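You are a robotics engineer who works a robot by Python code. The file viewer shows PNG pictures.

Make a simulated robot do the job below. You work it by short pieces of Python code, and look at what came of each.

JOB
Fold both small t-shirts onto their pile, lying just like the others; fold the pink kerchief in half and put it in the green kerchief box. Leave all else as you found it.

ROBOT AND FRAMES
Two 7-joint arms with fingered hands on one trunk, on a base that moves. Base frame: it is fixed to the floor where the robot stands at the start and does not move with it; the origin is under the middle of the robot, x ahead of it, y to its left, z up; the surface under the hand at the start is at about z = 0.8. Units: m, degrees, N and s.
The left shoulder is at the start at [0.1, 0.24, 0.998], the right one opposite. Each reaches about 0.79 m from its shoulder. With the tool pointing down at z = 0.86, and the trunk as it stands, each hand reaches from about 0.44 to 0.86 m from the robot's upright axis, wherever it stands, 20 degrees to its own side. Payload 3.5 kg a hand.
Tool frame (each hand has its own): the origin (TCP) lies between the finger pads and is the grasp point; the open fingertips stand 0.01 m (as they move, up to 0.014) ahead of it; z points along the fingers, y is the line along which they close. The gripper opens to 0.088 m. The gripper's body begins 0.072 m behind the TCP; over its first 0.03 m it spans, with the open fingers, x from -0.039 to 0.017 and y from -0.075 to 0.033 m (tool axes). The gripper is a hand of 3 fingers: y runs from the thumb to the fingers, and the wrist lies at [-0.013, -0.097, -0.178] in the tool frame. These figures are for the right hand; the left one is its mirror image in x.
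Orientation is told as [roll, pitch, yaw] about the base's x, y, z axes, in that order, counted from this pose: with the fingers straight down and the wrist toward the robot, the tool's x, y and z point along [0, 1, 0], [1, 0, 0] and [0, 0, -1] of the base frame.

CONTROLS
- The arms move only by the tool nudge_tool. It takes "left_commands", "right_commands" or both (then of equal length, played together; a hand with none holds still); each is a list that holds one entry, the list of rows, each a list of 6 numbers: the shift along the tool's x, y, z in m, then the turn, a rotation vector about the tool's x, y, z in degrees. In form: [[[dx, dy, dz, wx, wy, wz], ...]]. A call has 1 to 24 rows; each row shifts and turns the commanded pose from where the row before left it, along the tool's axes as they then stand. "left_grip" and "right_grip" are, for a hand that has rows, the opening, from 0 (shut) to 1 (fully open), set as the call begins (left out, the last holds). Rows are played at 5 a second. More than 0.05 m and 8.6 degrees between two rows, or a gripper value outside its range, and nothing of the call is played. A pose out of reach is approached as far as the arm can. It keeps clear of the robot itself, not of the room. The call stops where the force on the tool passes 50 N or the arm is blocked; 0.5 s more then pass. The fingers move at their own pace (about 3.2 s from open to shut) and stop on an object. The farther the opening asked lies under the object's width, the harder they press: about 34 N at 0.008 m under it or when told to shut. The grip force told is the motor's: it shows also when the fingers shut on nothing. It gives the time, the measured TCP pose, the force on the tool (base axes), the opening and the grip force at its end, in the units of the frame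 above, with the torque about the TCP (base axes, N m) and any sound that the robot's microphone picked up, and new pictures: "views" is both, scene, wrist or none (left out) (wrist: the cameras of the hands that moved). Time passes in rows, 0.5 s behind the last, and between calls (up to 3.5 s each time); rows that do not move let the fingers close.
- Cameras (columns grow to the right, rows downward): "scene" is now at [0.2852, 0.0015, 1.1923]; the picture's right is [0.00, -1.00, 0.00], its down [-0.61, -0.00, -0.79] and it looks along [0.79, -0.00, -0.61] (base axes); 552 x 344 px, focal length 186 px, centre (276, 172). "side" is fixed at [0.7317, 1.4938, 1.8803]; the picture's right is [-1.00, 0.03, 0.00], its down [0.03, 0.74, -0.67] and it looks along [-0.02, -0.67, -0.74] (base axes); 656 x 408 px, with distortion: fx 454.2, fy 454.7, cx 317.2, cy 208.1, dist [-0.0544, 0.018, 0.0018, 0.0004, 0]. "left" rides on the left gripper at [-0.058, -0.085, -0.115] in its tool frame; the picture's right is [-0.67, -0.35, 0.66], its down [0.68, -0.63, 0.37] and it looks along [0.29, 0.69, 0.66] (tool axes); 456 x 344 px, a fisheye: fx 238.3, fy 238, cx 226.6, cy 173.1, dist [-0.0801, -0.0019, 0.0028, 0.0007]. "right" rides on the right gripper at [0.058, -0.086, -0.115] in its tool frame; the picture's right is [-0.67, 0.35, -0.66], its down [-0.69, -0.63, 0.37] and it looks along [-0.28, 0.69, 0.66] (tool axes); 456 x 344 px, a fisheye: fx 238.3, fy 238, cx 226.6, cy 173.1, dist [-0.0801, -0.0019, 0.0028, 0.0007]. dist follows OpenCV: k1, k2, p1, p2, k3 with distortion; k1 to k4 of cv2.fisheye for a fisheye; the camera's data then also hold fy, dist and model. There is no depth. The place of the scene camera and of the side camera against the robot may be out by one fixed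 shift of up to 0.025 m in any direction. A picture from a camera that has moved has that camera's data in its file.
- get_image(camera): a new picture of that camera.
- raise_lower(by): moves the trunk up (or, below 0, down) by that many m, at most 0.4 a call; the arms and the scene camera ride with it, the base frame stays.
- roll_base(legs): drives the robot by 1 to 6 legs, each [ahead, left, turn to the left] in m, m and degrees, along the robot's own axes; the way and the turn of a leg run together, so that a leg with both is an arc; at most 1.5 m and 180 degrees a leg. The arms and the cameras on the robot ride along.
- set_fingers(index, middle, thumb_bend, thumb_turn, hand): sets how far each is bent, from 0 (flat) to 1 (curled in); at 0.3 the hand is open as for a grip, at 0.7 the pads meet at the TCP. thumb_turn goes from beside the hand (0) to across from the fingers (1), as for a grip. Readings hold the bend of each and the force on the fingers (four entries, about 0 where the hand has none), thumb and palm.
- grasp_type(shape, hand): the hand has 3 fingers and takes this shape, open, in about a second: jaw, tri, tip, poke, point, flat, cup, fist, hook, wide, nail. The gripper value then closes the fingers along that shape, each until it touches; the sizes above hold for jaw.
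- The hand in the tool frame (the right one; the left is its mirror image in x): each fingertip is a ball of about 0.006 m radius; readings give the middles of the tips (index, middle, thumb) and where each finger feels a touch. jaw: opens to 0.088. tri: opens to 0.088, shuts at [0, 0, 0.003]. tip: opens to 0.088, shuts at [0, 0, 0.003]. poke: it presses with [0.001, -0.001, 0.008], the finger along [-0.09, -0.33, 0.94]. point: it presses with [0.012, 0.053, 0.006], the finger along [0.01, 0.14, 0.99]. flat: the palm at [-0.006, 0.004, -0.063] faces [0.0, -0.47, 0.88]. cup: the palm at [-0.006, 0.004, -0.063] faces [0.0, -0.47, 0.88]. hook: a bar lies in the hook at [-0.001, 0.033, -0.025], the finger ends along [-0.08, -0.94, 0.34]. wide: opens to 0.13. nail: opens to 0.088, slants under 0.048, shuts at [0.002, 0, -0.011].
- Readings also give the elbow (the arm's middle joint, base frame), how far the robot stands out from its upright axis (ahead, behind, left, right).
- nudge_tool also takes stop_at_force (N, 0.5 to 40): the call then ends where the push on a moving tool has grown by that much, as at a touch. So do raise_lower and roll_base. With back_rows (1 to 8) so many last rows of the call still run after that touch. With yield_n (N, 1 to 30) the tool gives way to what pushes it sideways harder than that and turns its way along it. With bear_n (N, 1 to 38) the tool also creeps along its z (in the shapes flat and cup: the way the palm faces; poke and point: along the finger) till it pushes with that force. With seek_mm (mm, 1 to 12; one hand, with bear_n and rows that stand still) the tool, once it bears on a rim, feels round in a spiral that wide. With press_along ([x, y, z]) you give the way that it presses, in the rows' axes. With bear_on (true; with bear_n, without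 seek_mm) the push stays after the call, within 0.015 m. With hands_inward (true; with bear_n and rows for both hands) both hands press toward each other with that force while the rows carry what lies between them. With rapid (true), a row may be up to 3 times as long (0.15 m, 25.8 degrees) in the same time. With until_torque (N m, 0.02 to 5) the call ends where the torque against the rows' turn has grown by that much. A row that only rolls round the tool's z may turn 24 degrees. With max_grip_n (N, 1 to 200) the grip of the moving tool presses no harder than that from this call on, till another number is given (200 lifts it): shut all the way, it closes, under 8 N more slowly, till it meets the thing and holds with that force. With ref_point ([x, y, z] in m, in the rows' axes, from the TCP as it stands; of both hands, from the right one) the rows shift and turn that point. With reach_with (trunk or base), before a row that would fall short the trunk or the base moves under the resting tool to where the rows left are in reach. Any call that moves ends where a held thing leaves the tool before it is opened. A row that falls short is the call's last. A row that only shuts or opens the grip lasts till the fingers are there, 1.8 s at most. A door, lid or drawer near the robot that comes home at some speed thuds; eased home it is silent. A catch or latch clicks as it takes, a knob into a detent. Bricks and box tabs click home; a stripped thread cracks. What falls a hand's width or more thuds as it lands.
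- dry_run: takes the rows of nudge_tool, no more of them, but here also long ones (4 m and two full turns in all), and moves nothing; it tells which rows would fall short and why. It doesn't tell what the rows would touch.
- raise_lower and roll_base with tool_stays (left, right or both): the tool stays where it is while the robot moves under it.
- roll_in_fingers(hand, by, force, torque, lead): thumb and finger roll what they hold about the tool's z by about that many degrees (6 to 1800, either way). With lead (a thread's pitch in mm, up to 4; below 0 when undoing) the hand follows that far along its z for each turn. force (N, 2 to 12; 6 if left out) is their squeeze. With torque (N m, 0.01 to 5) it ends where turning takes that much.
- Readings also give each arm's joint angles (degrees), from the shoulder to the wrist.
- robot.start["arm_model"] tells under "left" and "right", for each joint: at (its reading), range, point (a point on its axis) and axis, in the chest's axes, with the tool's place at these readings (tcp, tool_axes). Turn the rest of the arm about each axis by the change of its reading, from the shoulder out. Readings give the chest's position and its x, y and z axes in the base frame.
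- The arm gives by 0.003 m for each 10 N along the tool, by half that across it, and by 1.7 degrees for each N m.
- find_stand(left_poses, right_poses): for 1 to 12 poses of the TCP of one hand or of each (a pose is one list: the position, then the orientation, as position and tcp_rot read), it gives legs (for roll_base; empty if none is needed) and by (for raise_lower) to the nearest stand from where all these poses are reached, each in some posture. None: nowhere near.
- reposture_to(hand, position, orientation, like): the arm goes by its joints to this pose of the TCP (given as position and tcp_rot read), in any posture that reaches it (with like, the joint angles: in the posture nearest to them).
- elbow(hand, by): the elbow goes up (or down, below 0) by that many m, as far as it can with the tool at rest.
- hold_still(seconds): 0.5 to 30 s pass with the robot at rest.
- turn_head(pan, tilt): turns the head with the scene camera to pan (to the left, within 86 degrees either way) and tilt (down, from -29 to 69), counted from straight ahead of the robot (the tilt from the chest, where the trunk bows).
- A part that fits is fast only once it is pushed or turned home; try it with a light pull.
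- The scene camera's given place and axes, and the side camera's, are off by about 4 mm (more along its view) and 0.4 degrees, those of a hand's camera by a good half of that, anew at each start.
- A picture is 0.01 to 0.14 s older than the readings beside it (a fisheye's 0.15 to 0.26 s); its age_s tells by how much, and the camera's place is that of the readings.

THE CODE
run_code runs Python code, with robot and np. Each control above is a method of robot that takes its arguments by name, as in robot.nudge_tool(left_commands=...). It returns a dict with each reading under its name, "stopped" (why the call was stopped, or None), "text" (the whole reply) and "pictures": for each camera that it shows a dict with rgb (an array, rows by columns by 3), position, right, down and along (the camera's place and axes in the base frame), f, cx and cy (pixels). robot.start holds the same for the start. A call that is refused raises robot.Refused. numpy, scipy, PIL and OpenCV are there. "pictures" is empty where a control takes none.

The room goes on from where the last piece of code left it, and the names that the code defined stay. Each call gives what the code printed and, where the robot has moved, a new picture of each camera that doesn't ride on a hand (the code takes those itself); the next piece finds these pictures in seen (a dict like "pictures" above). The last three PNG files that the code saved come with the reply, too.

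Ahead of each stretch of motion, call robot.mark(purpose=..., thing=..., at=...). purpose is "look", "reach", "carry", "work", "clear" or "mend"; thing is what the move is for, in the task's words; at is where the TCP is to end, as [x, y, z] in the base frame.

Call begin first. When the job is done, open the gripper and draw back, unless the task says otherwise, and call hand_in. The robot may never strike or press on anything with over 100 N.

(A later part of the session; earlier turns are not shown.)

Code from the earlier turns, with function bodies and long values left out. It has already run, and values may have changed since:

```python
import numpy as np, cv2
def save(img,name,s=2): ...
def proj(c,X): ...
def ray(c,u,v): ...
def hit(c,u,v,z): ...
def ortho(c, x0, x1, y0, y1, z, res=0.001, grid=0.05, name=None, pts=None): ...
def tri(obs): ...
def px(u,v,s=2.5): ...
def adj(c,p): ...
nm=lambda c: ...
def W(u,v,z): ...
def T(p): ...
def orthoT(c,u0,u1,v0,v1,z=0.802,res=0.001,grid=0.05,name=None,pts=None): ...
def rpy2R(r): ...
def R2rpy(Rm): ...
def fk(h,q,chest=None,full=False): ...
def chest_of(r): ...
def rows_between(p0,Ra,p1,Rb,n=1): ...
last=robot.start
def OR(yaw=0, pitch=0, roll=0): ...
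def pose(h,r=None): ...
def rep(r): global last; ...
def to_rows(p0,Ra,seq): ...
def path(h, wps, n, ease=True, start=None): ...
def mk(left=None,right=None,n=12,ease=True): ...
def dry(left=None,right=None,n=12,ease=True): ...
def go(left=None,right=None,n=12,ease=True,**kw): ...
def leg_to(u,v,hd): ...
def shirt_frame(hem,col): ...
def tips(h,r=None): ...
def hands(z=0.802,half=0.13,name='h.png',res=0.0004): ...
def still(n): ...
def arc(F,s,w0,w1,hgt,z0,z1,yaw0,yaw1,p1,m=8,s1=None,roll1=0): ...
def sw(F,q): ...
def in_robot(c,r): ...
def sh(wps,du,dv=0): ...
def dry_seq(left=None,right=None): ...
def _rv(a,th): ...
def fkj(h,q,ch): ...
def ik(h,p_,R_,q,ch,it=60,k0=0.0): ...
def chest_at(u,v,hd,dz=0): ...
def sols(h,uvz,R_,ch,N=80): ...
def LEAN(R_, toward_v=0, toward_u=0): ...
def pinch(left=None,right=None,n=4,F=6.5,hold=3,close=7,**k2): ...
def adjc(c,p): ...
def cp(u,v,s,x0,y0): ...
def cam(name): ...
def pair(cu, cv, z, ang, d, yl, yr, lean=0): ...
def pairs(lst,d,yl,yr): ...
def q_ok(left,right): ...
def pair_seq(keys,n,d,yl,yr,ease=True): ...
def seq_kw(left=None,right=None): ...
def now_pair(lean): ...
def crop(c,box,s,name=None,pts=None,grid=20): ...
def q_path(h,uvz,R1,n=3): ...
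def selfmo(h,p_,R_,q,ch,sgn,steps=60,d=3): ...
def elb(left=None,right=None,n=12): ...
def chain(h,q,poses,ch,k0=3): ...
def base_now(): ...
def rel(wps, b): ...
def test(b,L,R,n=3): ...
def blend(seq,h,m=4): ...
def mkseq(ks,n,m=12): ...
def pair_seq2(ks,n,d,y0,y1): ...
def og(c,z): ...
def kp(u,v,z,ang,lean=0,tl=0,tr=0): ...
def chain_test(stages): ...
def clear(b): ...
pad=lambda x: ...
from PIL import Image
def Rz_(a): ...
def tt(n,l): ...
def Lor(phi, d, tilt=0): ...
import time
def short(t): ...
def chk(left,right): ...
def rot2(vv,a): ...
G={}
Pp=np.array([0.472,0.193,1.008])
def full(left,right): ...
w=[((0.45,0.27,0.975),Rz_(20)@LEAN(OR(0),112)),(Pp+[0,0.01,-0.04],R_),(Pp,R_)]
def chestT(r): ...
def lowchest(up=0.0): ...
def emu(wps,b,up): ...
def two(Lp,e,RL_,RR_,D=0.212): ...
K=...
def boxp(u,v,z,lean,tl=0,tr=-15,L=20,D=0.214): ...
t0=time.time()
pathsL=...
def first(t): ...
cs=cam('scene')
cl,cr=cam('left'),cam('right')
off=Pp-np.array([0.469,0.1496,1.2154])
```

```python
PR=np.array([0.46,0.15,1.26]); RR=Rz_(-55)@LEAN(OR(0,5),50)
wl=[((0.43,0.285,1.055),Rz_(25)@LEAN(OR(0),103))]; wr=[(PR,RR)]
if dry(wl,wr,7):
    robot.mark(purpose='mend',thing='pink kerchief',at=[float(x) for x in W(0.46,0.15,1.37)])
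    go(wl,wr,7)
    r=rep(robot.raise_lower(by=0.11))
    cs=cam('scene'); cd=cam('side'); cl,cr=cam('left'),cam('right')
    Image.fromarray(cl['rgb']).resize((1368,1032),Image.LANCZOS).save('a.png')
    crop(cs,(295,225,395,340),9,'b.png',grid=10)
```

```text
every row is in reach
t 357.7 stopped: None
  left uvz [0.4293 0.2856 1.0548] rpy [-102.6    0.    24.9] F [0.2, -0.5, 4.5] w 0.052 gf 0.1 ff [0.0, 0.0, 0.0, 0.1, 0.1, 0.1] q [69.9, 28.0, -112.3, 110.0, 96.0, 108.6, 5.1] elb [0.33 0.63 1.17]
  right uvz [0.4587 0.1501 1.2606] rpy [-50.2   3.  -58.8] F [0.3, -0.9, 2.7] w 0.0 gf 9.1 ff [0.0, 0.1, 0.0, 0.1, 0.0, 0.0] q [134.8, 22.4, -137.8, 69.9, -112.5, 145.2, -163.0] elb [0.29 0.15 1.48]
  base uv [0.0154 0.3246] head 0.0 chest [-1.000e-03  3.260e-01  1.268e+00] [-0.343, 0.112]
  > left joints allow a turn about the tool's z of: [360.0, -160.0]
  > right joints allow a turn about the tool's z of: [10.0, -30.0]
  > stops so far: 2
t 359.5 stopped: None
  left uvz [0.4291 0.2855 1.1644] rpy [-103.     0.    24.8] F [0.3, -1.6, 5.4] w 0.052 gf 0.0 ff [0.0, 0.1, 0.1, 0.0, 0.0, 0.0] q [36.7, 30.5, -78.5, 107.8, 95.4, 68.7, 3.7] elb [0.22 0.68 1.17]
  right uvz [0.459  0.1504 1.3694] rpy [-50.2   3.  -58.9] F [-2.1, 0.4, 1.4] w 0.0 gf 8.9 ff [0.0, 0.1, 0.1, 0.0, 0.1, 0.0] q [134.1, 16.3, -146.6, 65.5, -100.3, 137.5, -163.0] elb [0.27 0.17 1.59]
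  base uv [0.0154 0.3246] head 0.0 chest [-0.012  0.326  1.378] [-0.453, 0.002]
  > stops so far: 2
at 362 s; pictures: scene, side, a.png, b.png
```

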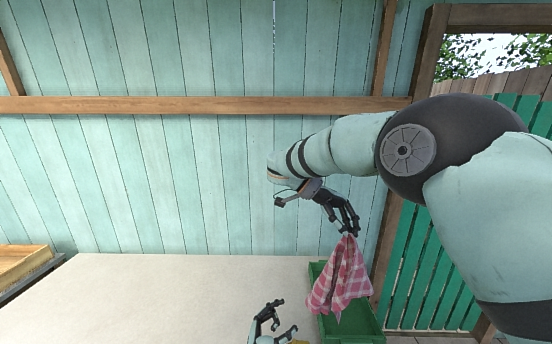

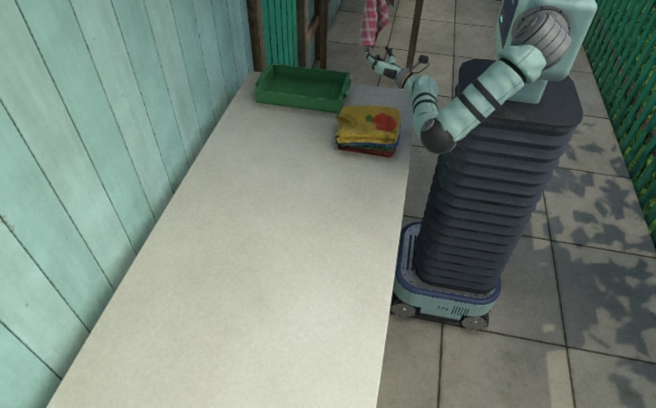

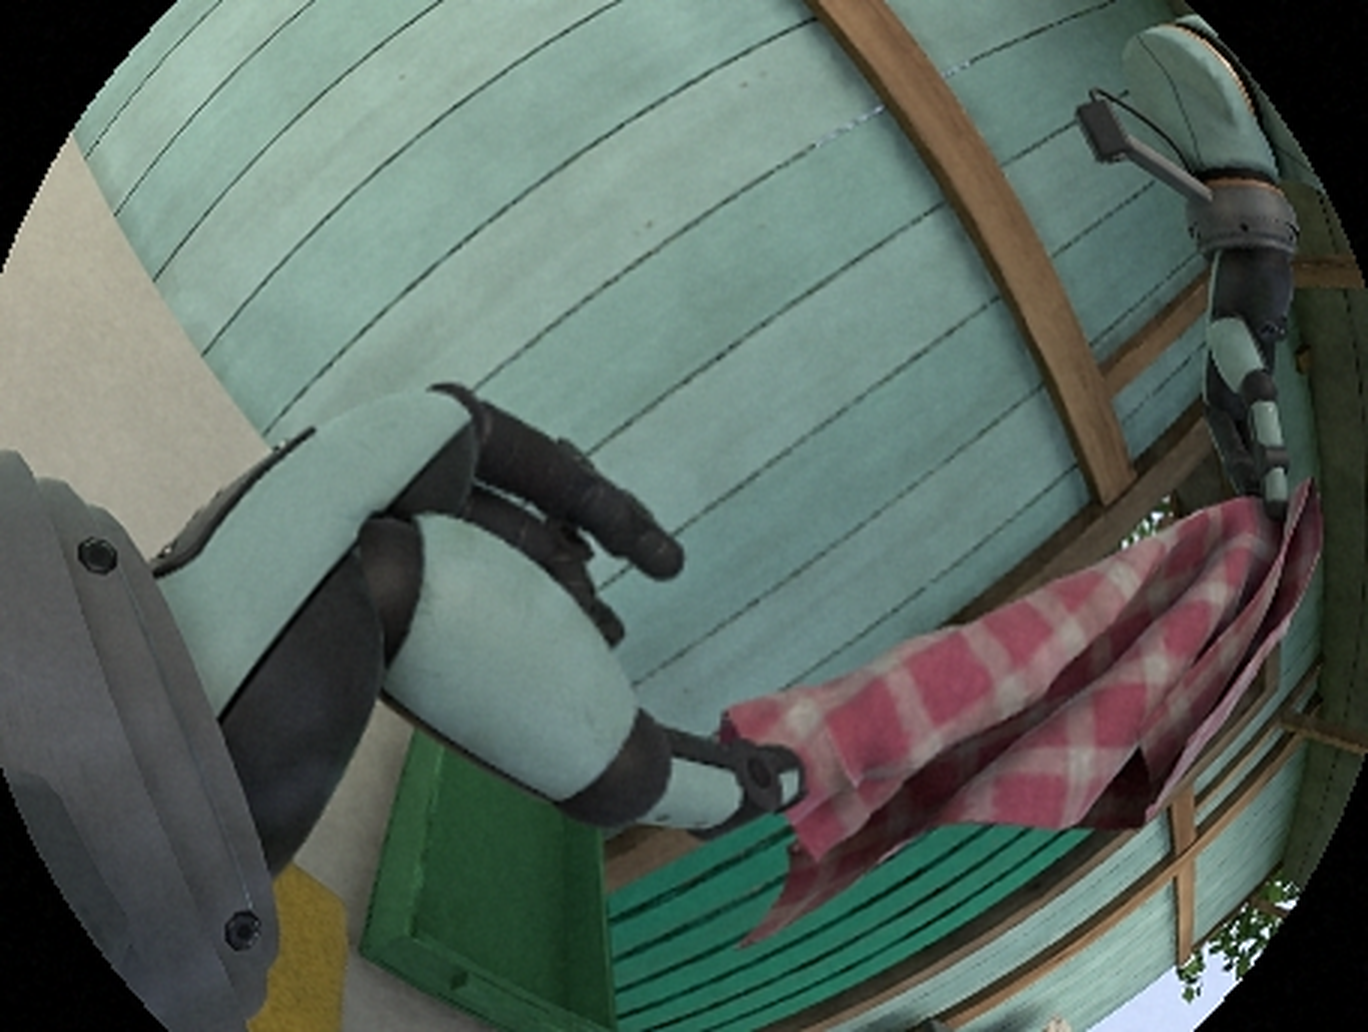

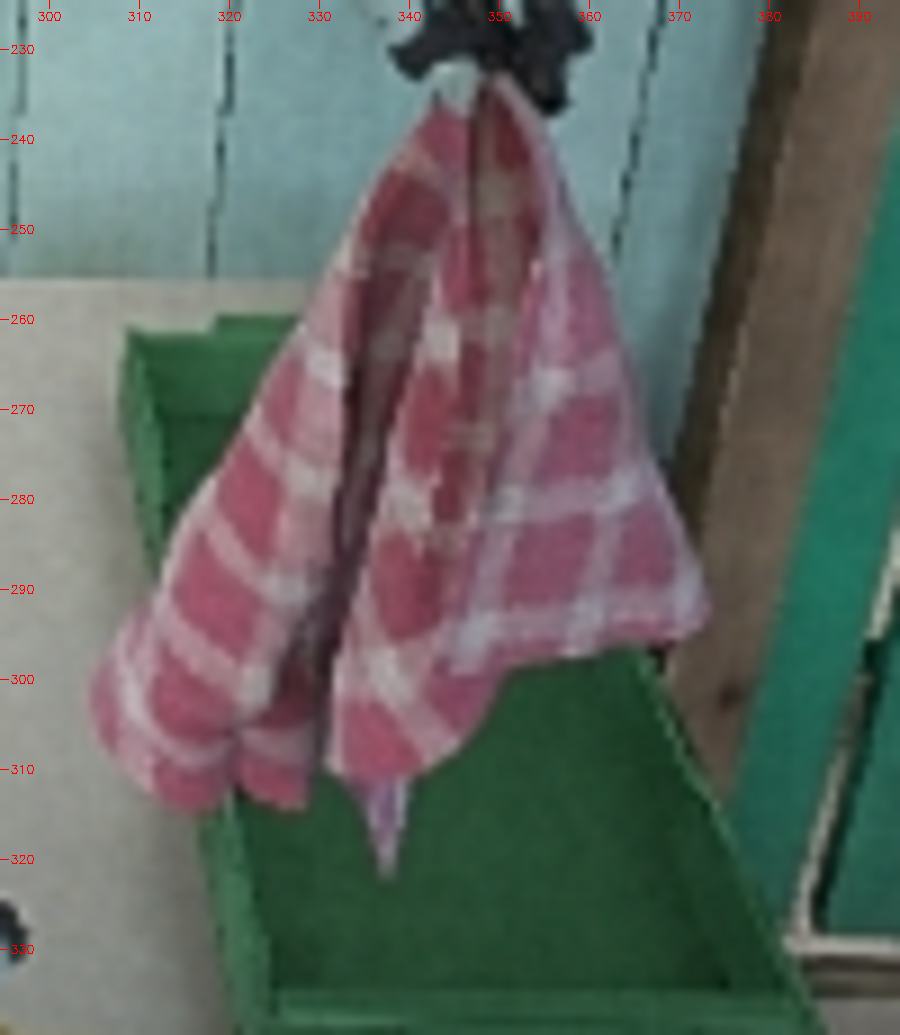

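```python
cs=cam('scene'); cl,cr=cam('left'),cam('right')
pred={k:np.array([0.459,0.1504,1.3694])+rot2(G[k]-np.array([0.469,0.1496,1.2154]),10) for k in G}
ks_=['5,0','5,1','5,2','5,3','4,1','6,0','6,1','nl','lobe2']
for k in ks_: print(k,pred[k].round(4),proj(cl,W(*pred[k])).round(1),proj(cs,W(*pred[k])).round(1))
crop(cl,(225,190,365,325),8,'a.png',grid=10,pts=[W(*pred[k]) for k in ks_])
crop(cs,(298,275,350,328),16,'b.png',grid=5,pts=[W(*pred[k]) for k in ks_])
crop(cd,(345,0,425,80),10,'c.png',grid=10,pts=[W(*pred[k]) for k in ks_])
```

```text
5,0 [0.4522 0.2052 1.1445] [263.6 271.1] [318.7 311.2]
5,1 [0.4533 0.2041 1.1635] [281.  260.4] [319.7 305.4]
5,2 [0.4492 0.2034 1.189 ] [305.9 248.1] [321.1 299.5]
5,3 [0.4528 0.1958 1.2202] [334.1 230.6] [325.1 288.5]
4,1 [0.4513 0.2292 1.1667] [271.7 245.1] [309.6 305.1]
6,0 [0.4504 0.1817 1.1414] [272.8 284.6] [328.2 313. ]
6,1 [0.4561 0.1821 1.159 ] [286.1 271.7] [328.2 305.7]
nl [0.459 0.151 1.087] [243.3 311.6] [337.3 324.3]
lobe2 [0.424  0.186  1.1914] [324.7 272.9] [331.3 309.6]
at 363 s; pictures: a.png, b.png, c.png
```

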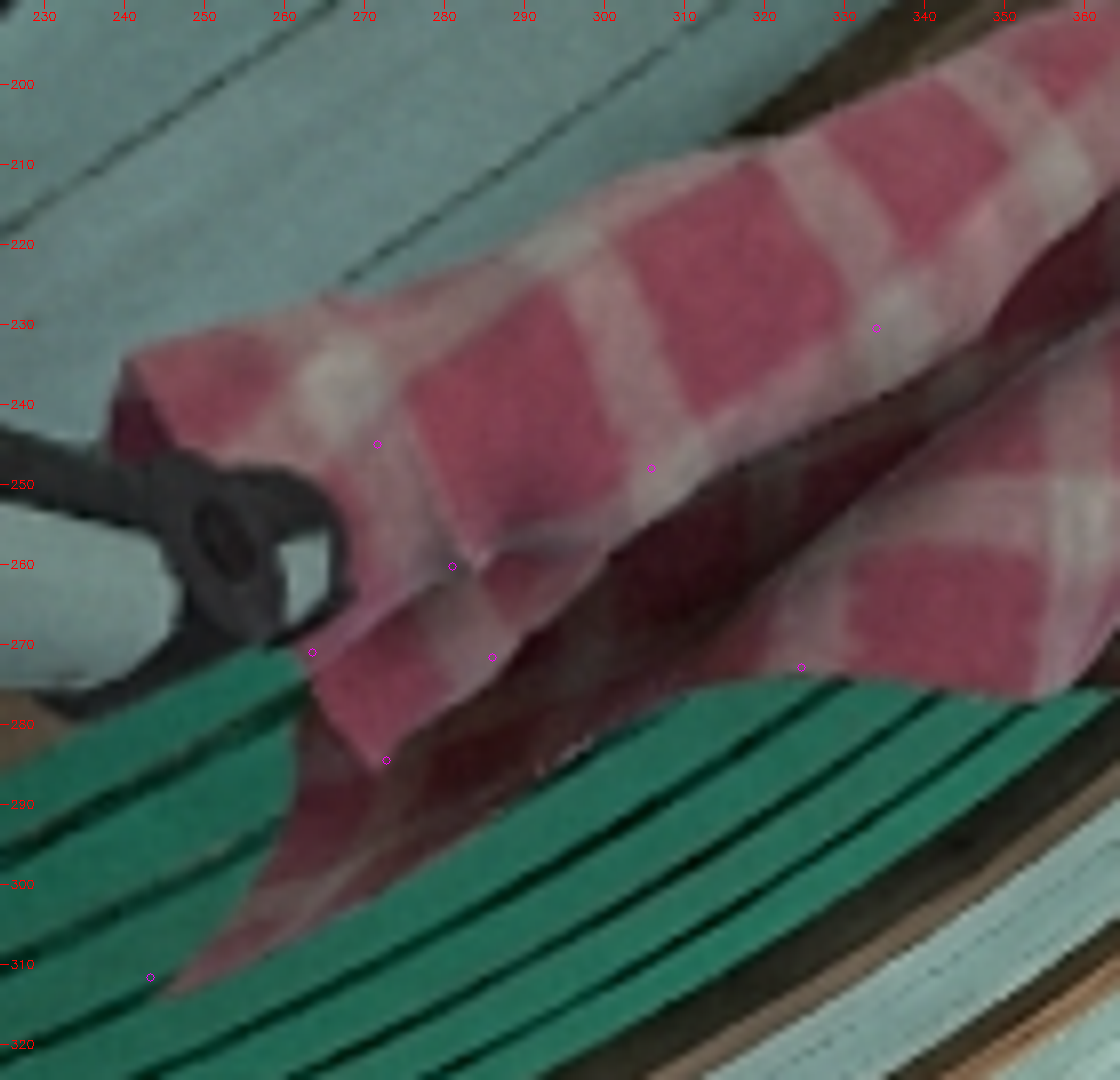

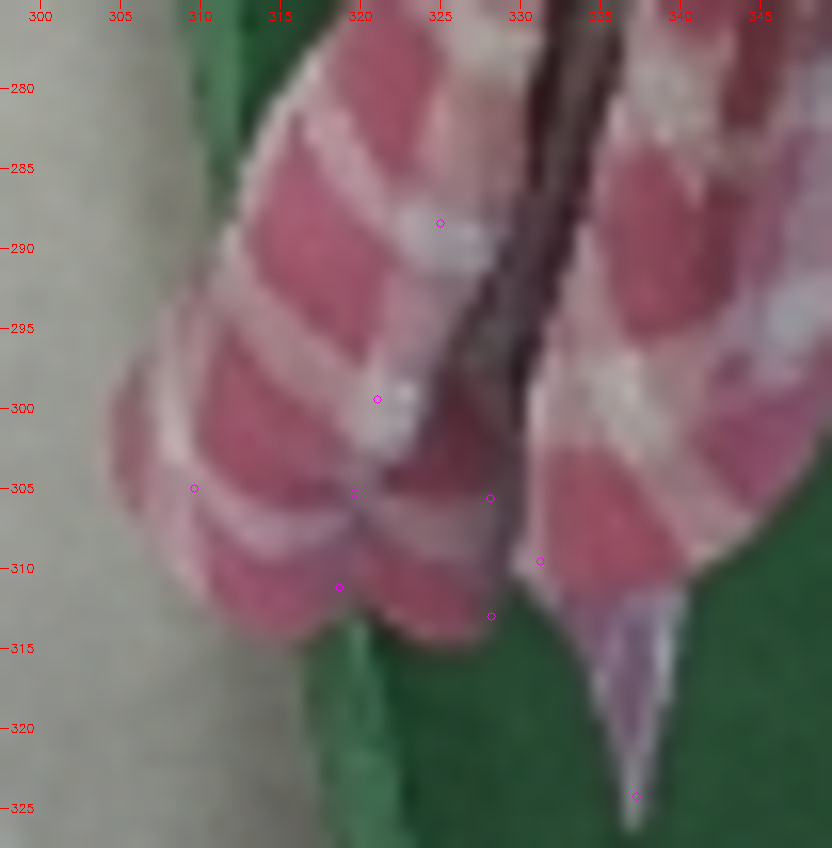

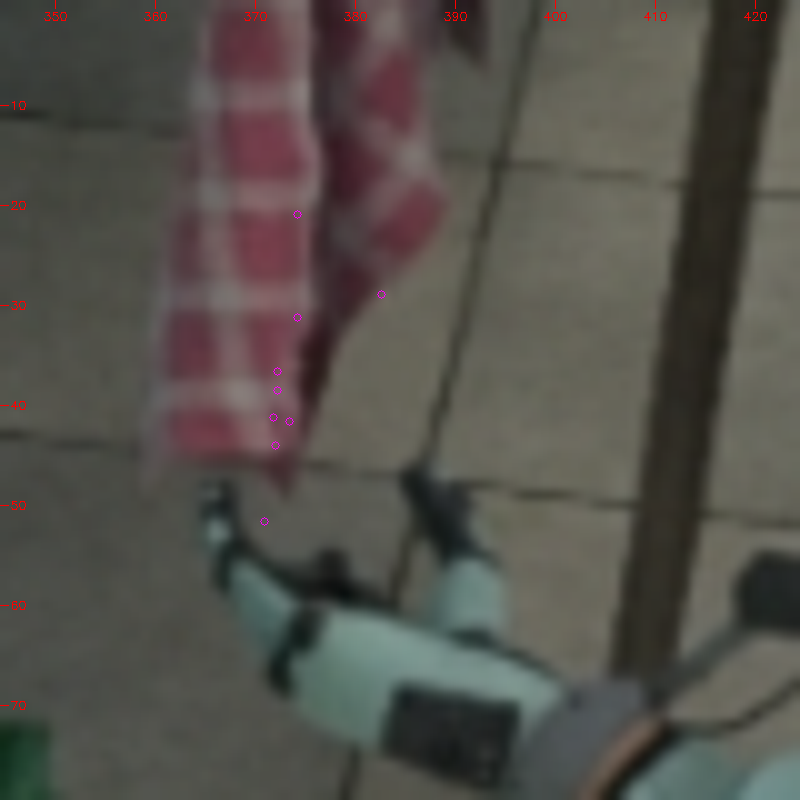

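```python
RL=Rz_(7)@LEAN(OR(0),137)
Pg=np.array([0.453,0.199,1.161])
wl=[((0.443,0.262,1.122),Rz_(14)@LEAN(OR(0),122)),(Pg+[-0.001,0.009,-0.036],RL)]
print(chk(wl+[(Pg,RL)],None))
if dry(wl,None,9):
    robot.mark(purpose='reach',thing='pink kerchief',at=[float(x) for x in W(*Pg)])
    go(wl,None,9,left_grip=0.33)
    cs=cam('scene'); cd=cam('side'); cl,cr=cam('left'),cam('right')
    tp=list(tips('left')); print(T(tips('left')).round(4))
    crop(cl,(150,130,350,340),5,'a.png',grid=10,pts=tp+[W(*Pg)])
    crop(cs,(290,275,360,344),13,'b.png',grid=5,pts=tp+[W(*Pg)])
    crop(cd,(345,0,425,80),10,'c.png',grid=10,pts=tp+[W(*Pg)])
```

```text
ok
every row is in reach
t 364.9 stopped: None
  left uvz [0.4519 0.2073 1.1262] rpy [-137.     0.     6.8] F [-1.1, -0.8, 3.0] w 0.031 gf 0.0 ff [0.0, 0.0, 0.0, 0.0, 0.0, 0.1] q [43.7, -0.3, -87.2, 47.5, 52.1, 88.8, 69.0] elb [0.23 0.51 1.16]
  right uvz [0.4591 0.1497 1.3708] rpy [-50.2   3.  -58.8] F [-0.5, -0.3, 0.6] w 0.0 gf 9.3 ff [0.1, 0.0, 0.0, 0.0, 0.0, 0.0] q [134.3, 16.3, -146.7, 65.5, -100.3, 137.6, -163.3] elb [0.27 0.17 1.59]
  base uv [0.0154 0.3246] head 0.0 chest [-0.012  0.325  1.378] [-0.453, 0.002]
  > left joints allow a turn about the tool's z of: [10.0, -90.0]
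  > stops so far: 2
[[0.4719 0.2082 1.1284]
 [0.4461 0.229  1.0932]
 [0.431  0.2035 1.1285]]
at 365 s; pictures: scene, side, a.png, b.png, c.png
```

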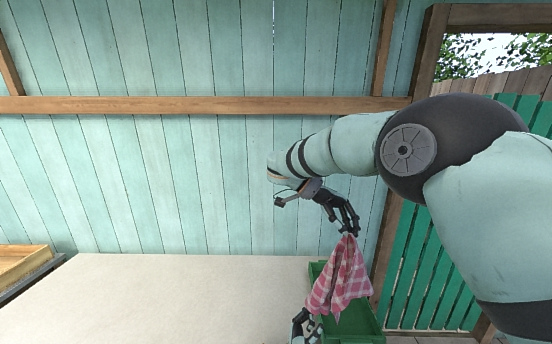

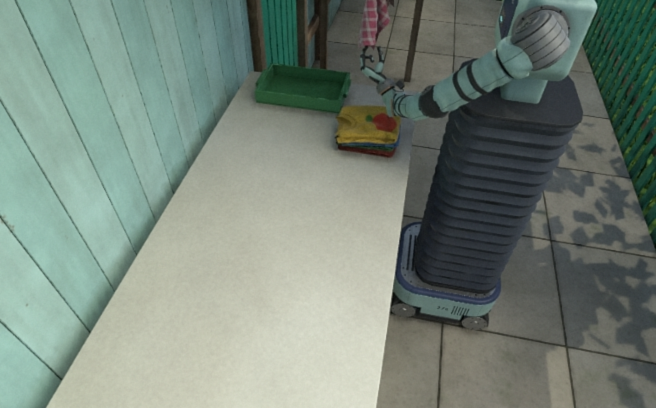

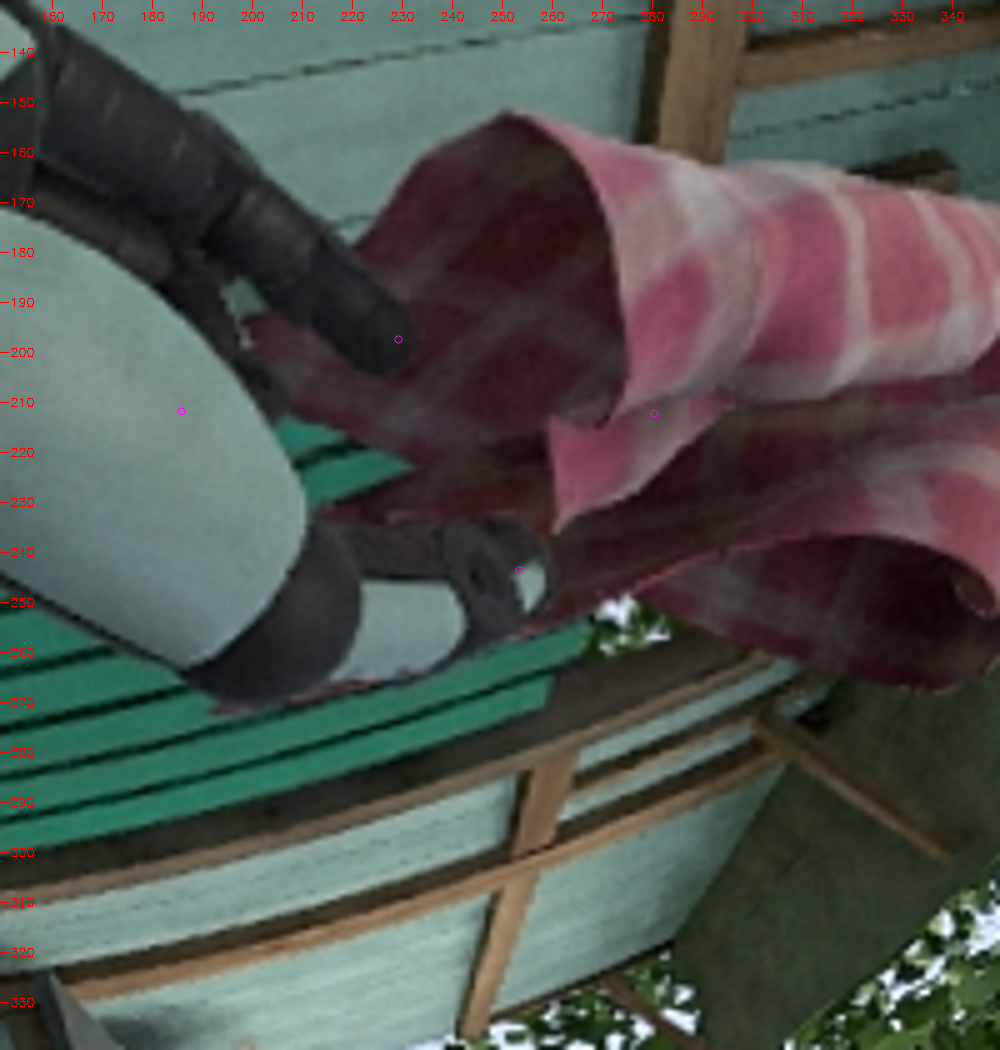

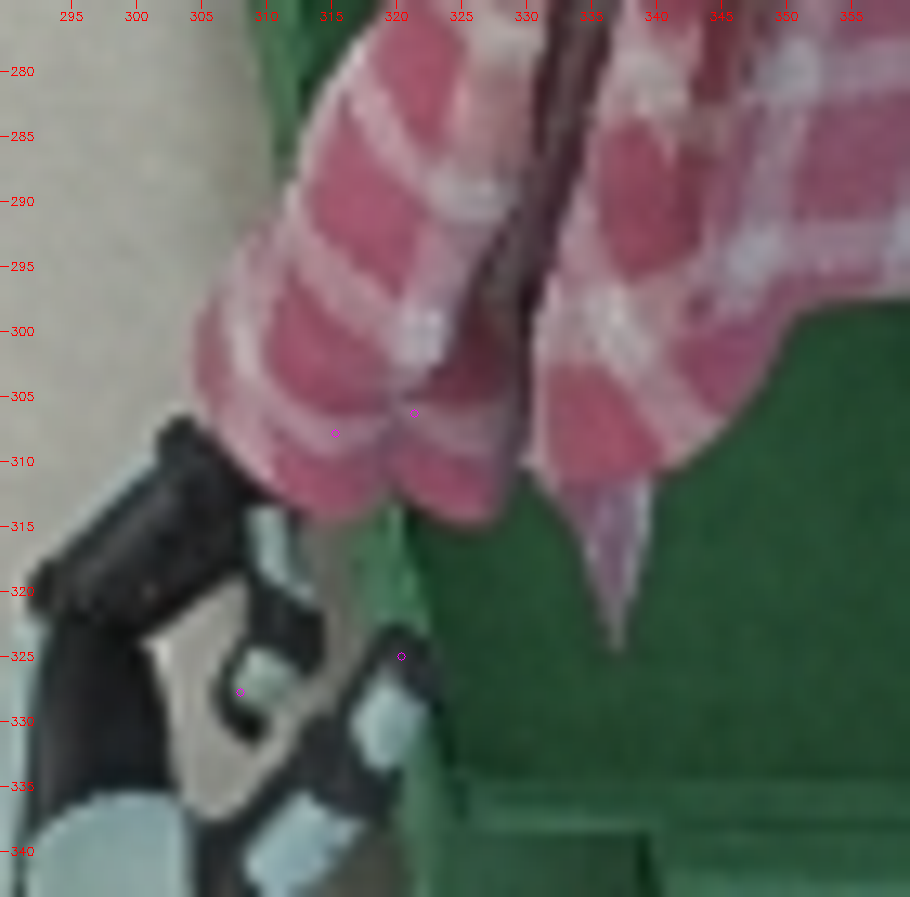

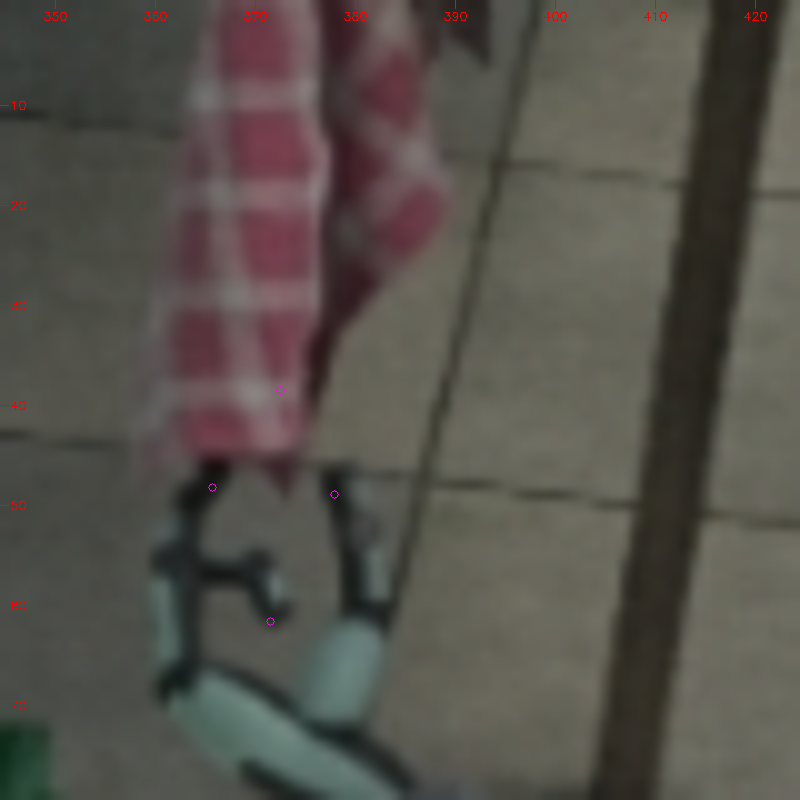

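```python
X,res=tri([(cl,260,213),(cs,319.5,312.5)]); print(T(X).round(4),res)
X,res=tri([(cl,261,235),(cs,327,314.5)]); print(T(X).round(4),res)
Pg=np.array([0.454,0.200,1.162])
go([(Pg,RL)],None,5)
cs=cam('scene'); cd=cam('side'); cl=cam('left')
tp=list(tips('left')); print(T(tips('left')).round(4))
crop(cl,(150,130,350,340),5,'a.png',grid=10,pts=tp)
crop(cs,(290,275,360,344),13,'b.png',grid=5,pts=tp)
```

```text
[0.4517 0.2038 1.143 ] [array([-0.1,  2.3]), array([-0.5, -0.6])]
[0.4467 0.1861 1.1434] [array([-0.1,  1.7]), array([-0.4, -0.5])]
t 366.7 stopped: None
  left uvz [0.4543 0.2001 1.1621] rpy [-136.9    0.2    7.4] F [-1.4, -1.1, 3.7] w 0.031 gf 0.1 ff [0.0, 0.1, 0.0, 0.1, 0.1, 0.1] q [44.8, 3.5, -83.7, 58.9, 56.4, 82.7, 63.6] elb [0.24 0.53 1.16]
  right uvz [0.4591 0.1496 1.3708] rpy [-50.1   3.  -58.8] F [-0.6, -0.4, 0.7] w 0.0 gf 8.7 ff [0.1, 0.0, 0.0, 0.0, 0.0, 0.0] q [134.3, 16.4, -146.7, 65.5, -100.3, 137.6, -163.3] elb [0.27 0.17 1.59]
  base uv [0.0154 0.3246] head 0.0 chest [-0.012  0.325  1.378] [-0.453, 0.002]
  > left joints allow a turn about the tool's z of: [20.0, -90.0]
  > stops so far: 2
[[0.4742 0.2012 1.1642]
 [0.4481 0.2217 1.1291]
 [0.4334 0.196  1.1645]]
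at 367 s; pictures: scene, side, a.png, b.png
```

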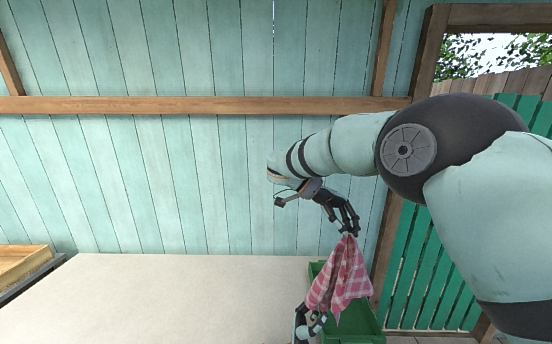

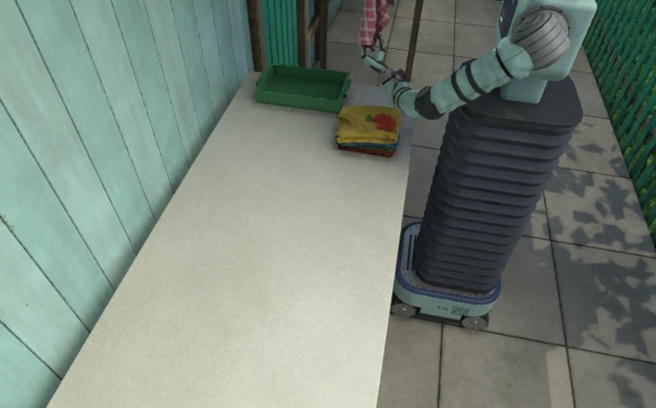

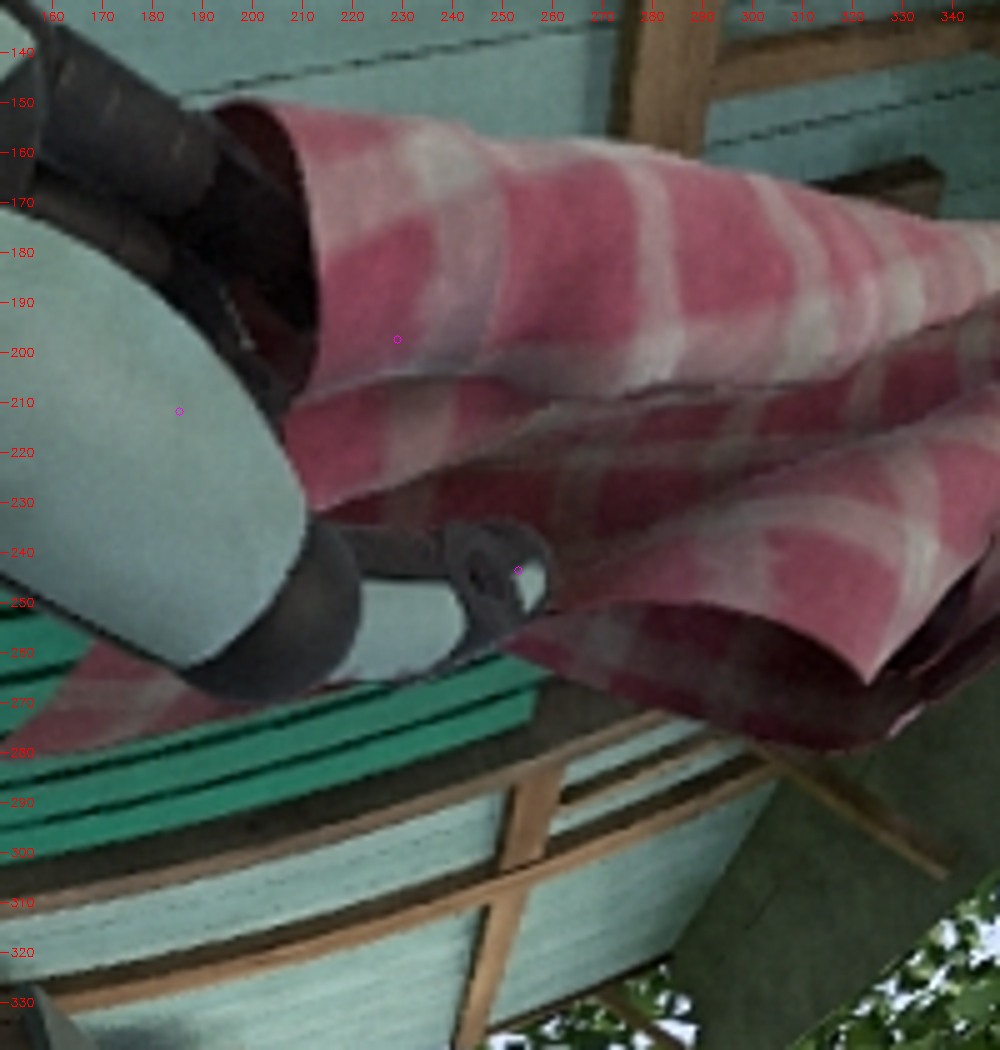

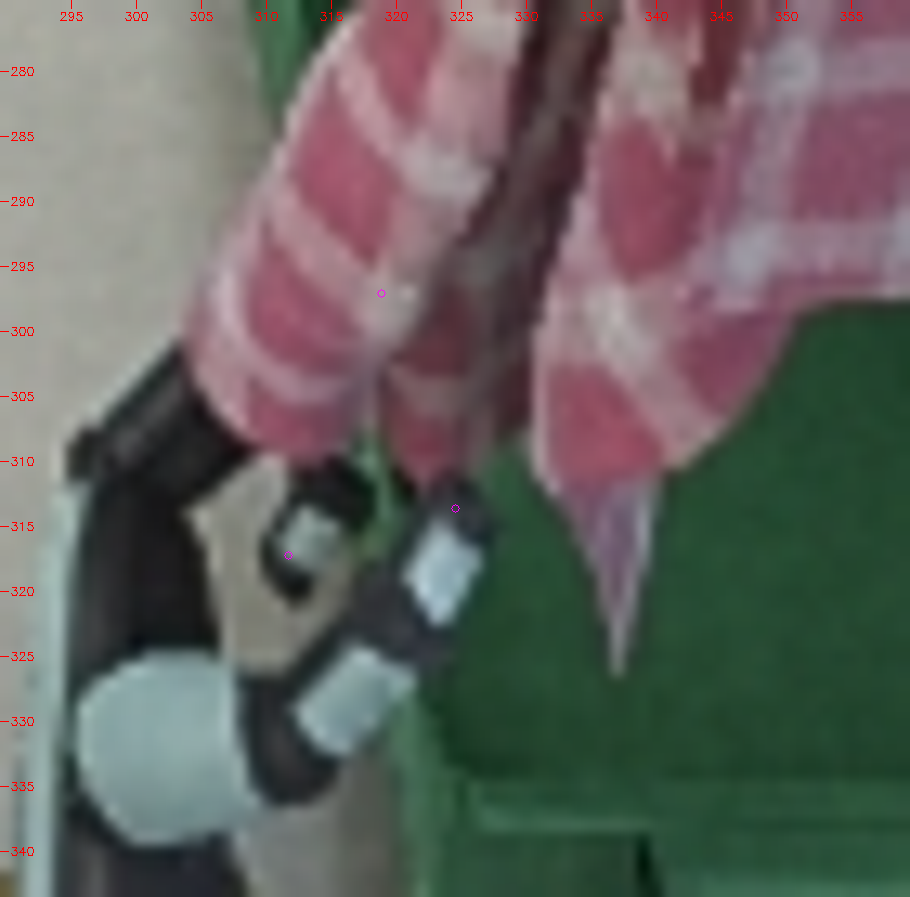

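```python
X,res=tri([(cl,238,205),(cs,318,302.5)]); print('crease',T(X).round(4),res)
X,res=tri([(cl,212,231),(cs,323,311)]); print('hem 6',T(X).round(4),res)
robot.mark(purpose='work',thing='pink kerchief',at=[float(x) for x in W(*Pg)])
r=rep(robot.nudge_tool(left_commands=still(1),left_grip=0,max_grip_n=10))
cs=cam('scene'); cd=cam('side'); cl=cam('left')
tp=list(tips('left')); print(T(tips('left')).round(4),last['left_fingertips'],last['left_bend'])
crop(cl,(150,130,350,340),5,'a.png',grid=10,pts=tp)
crop(cs,(290,275,360,344),13,'b.png',grid=5,pts=tp)
```

```text
crease [0.4594 0.2063 1.1649] [array([ 0. , -0.1]), array([0. , 0.1])]
hem 6 [0.4534 0.194  1.1446] [array([-0. ,  0.8]), array([-0.2, -0.2])]
t 369.5 stopped: None
  left uvz [0.4543 0.2001 1.162 ] rpy [-136.9    0.2    7.4] F [-1.5, -1.1, 3.6] w 0.0 gf 10.3 ff [0.0, 0.1, 0.1, 0.0, 0.0, 0.0] q [44.8, 3.5, -83.7, 58.8, 56.3, 82.7, 63.6] elb [0.24 0.53 1.16]
  right uvz [0.4591 0.1496 1.3708] rpy [-50.1   3.  -58.8] F [-0.5, -0.5, 0.7] w 0.0 gf 8.6 ff [0.0, 0.0, 0.0, 0.1, 0.0, 0.0] q [134.3, 16.4, -146.7, 65.5, -100.3, 137.6, -163.3] elb [0.27 0.17 1.59]
  base uv [0.0154 0.3246] head 0.0 chest [-0.012  0.325  1.378] [-0.453, 0.002]
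  > left joints allow a turn about the tool's z of: [20.0, -90.0]
  > stops so far: 2
[[0.4583 0.1988 1.166 ]
 [0.4484 0.2243 1.1253]
 [0.4482 0.1975 1.1632]] [[-0.0014, 0.0038, 0.0042], [0.007, -0.0026, -0.0437], [0.0005, -0.0064, 0.0021]] [0.69, 0.96, 0.7, 1.0]
at 370 s; pictures: scene, side, a.png, b.png
```

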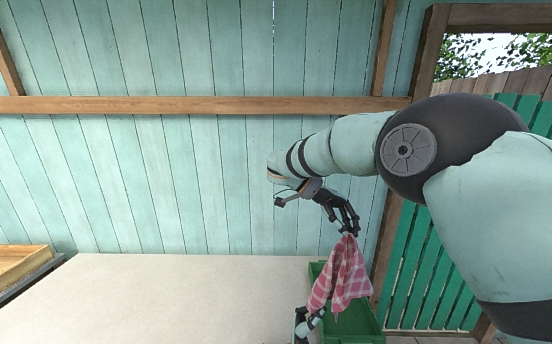

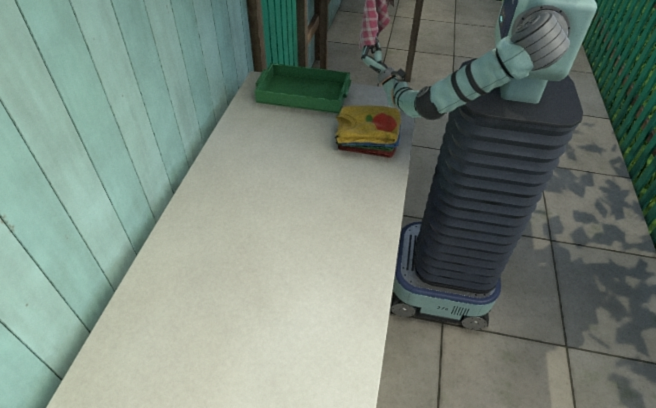

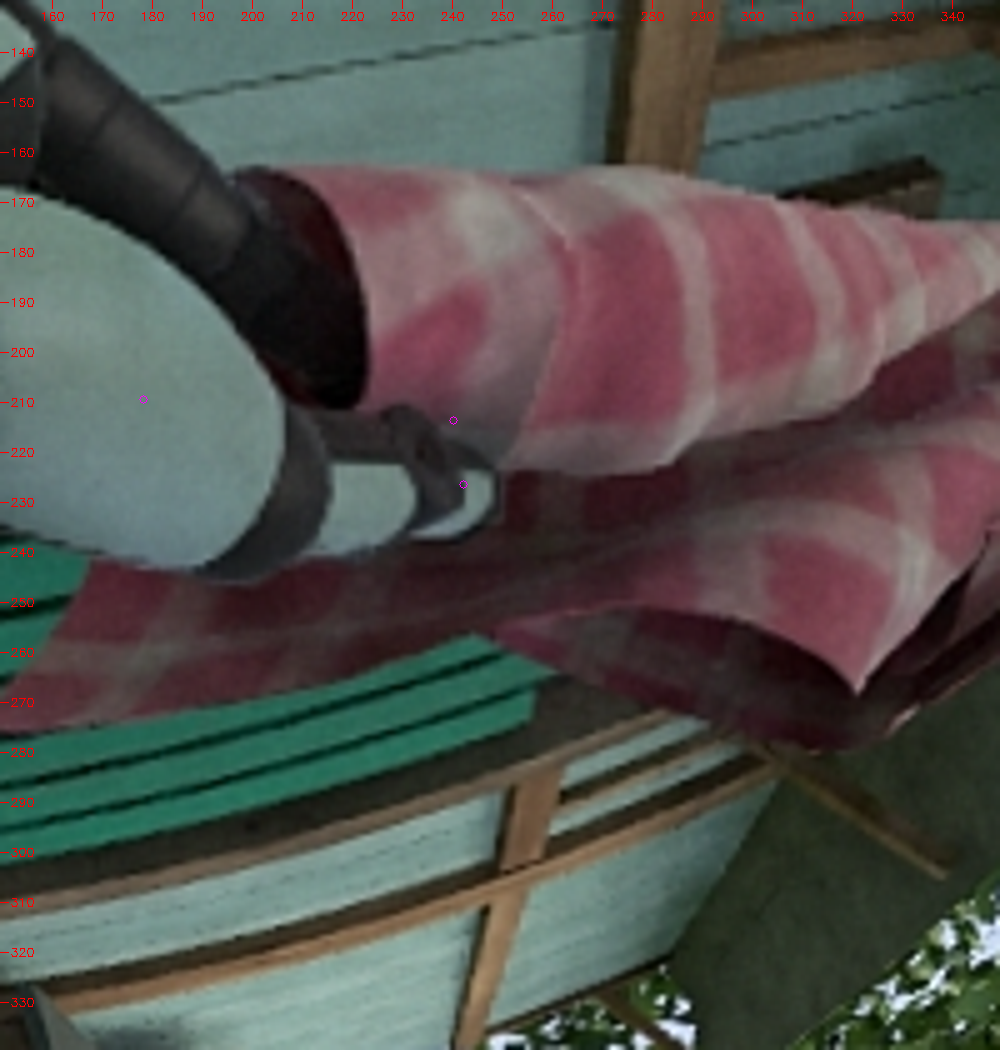

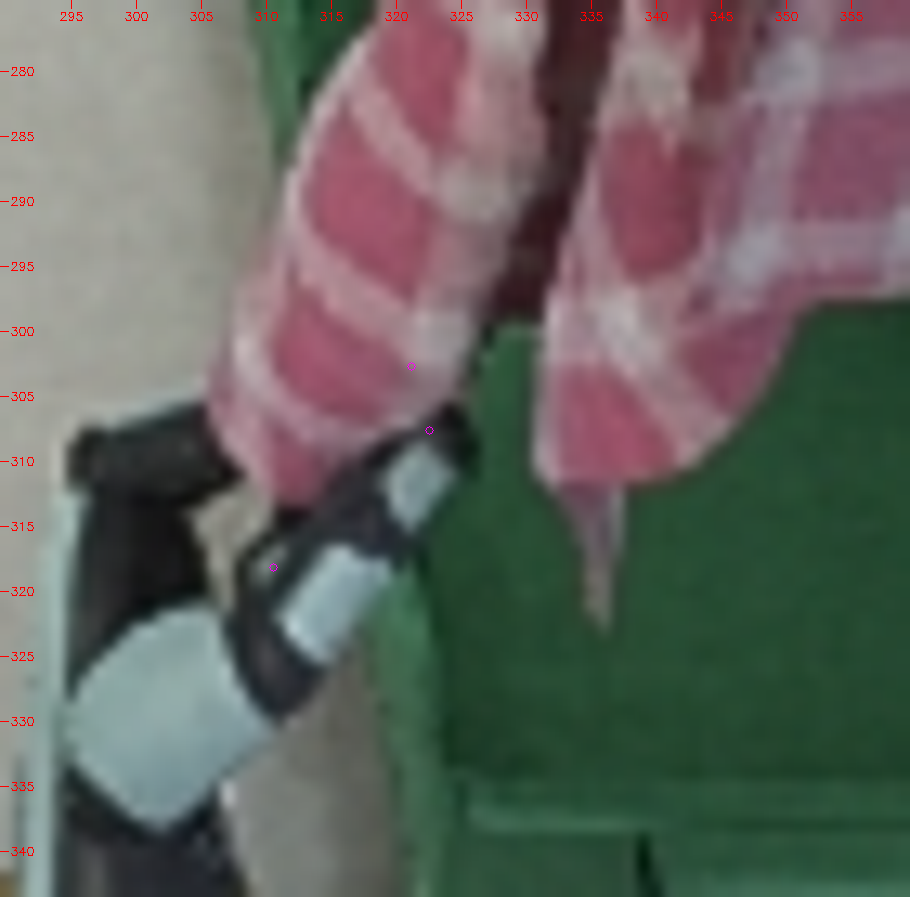

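```python
t0=time.time()
print(last['chest axes'])
def tail(b,up,L=20,tr=-15):
    ks=[boxp(0.73,0.165,0.99,-12,L=L,tr=tr),boxp(0.73,0.165,0.93,-12,L=L,tr=tr),boxp(0.73,0.085,0.89,-5,L=L,tr=tr),boxp(0.73,-0.015,0.825,0,L=L,tr=tr)]
    return emu([k[0] for k in ks],b,up),emu([k[1] for k in ks],b,up)
def keys(a):
    u1,u2,u3,z,y2=a
    return [two((u1,0.28,z),(-0.10,-0.60,0.79),Rz_(5)@LEAN(OR(0),92),Rz_(-30)@LEAN(OR(0),35)),
      two((u2,0.33,z+0.01),(0.1,-0.9,0.42),Rz_(y2)@LEAN(OR(0),55),Rz_(-8)@LEAN(OR(0,-10),15)),
      two((u3,0.33,z+0.01),(0.37,-0.93,0),Rz_(22)@LEAN(OR(0),20),Rz_(5)@LEAN(OR(0,-10),0))]
def firsts(t): return ' || '.join(l.replace(' hand would fall short:','').replace(' (1 is at the shoulder)','')[:85] for l in t.split('\n') if 'fingertips at' not in l)
for a in[(0.56,0.64,0.60,1.20,20),(0.54,0.62,0.58,1.20,20),(0.56,0.64,0.60,1.23,10),(0.54,0.60,0.58,1.24,20),(0.58,0.66,0.60,1.23,20),(0.54,0.60,0.56,1.20,10)]:
    K=keys(a); tl_,tr_=tail((0.40,-0.45,72),0.1)
    print(a,firsts(full([k[0] for k in K]+tl_,[k[1] for k in K]+tr_)))
print(time.time()-t0)
```

```text
[[0.9682, -0.2503, -0.0025], [0.2503, 0.9682, 0.0001], [0.0024, -0.0007, 1.0]]
(0.56, 0.64, 0.6, 1.2, 20) every row is in reach
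(0.54, 0.62, 0.58, 1.2, 20) every row is in reach
(0.56, 0.64, 0.6, 1.23, 10) every row is in reach
(0.54, 0.6, 0.58, 1.24, 20) every row is in reach
(0.58, 0.66, 0.6, 1.23, 20) every row is in reach
(0.54, 0.6, 0.56, 1.2, 10) every row is in reach
1.495584487915039
at 370 s; pictures: scene, side
```

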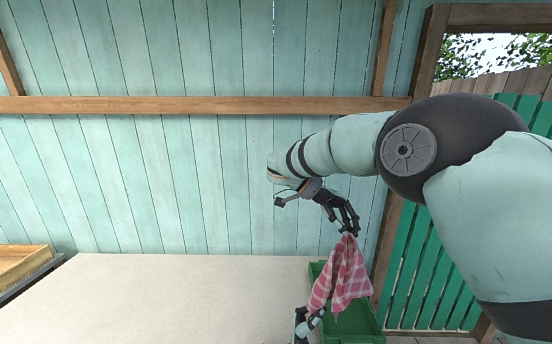

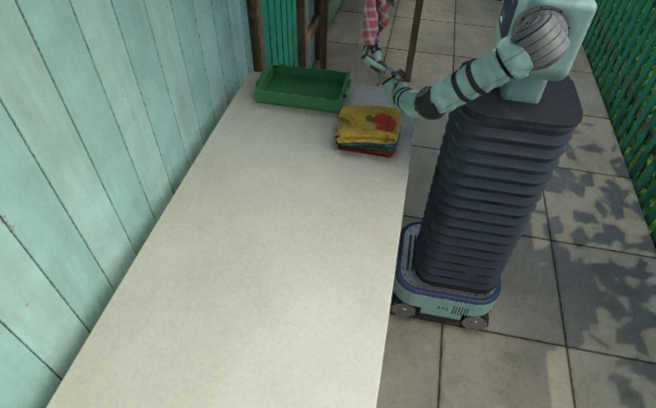

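```python
def both_rows(K,ts,n,D0,D1,ease=True):
    pl=path('left',[(k[0][0],k[0][1],t) for k,t in zip(K,ts)],n,ease); pr=path('right',[(k[1][0],k[1][1],t) for k,t in zip(K,ts)],n,ease)
    L_=[];R2=[]
    for i,((a,Ra),(b_,Rb)) in enumerate(zip(pl,pr)):
        D=D0+(D1-D0)*min(1,(i+1)/(0.5*n)); m=(a+b_)/2; e=(b_-a)/np.linalg.norm(b_-a); L_.append((m-e*D/2,Ra)); R2.append((m+e*D/2,Rb))
    kw={'left_commands':[to_rows(*pose('left'),L_)],'right_commands':[to_rows(*pose('right'),R2)]}
    for k in kw:
        a=np.array(kw[k][0]); print(k,'max step',np.linalg.norm(a[:,:3],axis=1).max().round(4),np.linalg.norm(a[:,3:],axis=1).max().round(1))
    return kw
K=[two((0.54,0.275,1.20),(-0.08,-0.60,0.79),Rz_(5)@LEAN(OR(0),96),Rz_(-33)@LEAN(OR(0),35)),
   two((0.60,0.325,1.245),(0.1,-0.9,0.42),Rz_(14)@LEAN(OR(0),58),Rz_(-12)@LEAN(OR(0,-7),17)),
   two((0.59,0.335,1.28),(0.31,-0.95,0),Rz_(18)@LEAN(OR(0),22),Rz_(3)@LEAN(OR(0,-10),0))]
D0=np.linalg.norm(pose('left')[0]-pose('right')[0]); print(D0)
kw=both_rows(K,[1/3,2/3,1],22,D0,0.213)
print(firsts(robot.dry_run(**kw)['text']))
```

```text
0.2148674009709245
left_commands max step 0.0193 6.8
right_commands max step 0.0214 5.4
every row is in reach
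at 370 s; pictures: scene, side
```

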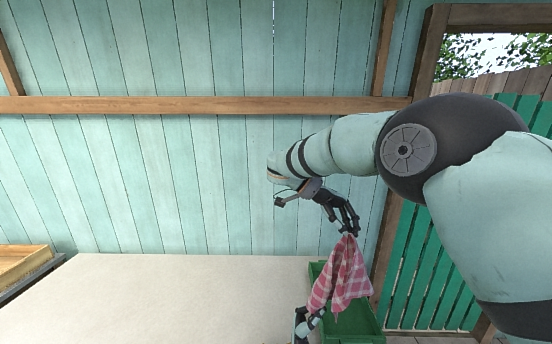

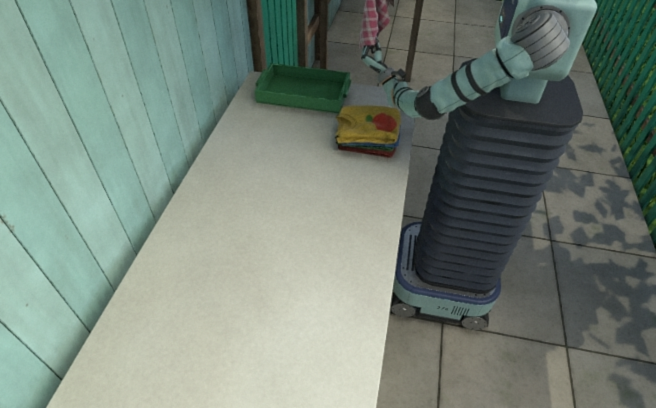

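```python
robot.mark(purpose='work',thing='pink kerchief',at=[float(x) for x in W(*K[-1][0][0])])
r=rep(robot.nudge_tool(**kw))
cs=cam('scene'); cd=cam('side'); cl,cr=cam('left'),cam('right')
Image.fromarray(cl['rgb']).resize((1140,860),Image.LANCZOS).save('a.png')
Image.fromarray(cr['rgb']).resize((1140,860),Image.LANCZOS).save('b.png')
crop(cs,(240,190,390,330),7,'c.png',grid=10)
```

```text
t 375.7 stopped: None
  left uvz [0.5897 0.3352 1.2798] rpy [-21.9  -0.3  18. ] F [-0.8, -0.9, 0.4] w 0.0 gf 9.8 ff [0.0, 0.0, 0.0, 0.0, 0.0, 0.0] q [64.3, 13.4, -26.5, 86.3, 62.0, -118.6, 110.2] elb [0.32 0.57 1.28]
  right uvz [0.6556 0.1338 1.2799] rpy [ 0.3 -9.8  3. ] F [-1.3, -0.6, -0.4] w 0.0 gf 9.5 ff [0.1, 0.0, 0.0, 0.0, 0.0, 0.0] q [104.7, 55.0, -105.3, 81.5, -118.1, 48.5, -132.4] elb [ 0.3  -0.04  1.51]
  base uv [0.0154 0.3246] head 0.0 chest [-0.011  0.324  1.378] [-0.453, 0.002]
  > left joints allow a turn about the tool's z of: [130.0, -60.0]
  > right joints allow a turn about the tool's z of: [90.0, -20.0]
  > stops so far: 2
at 376 s; pictures: scene, side, a.png, b.png, c.png
```

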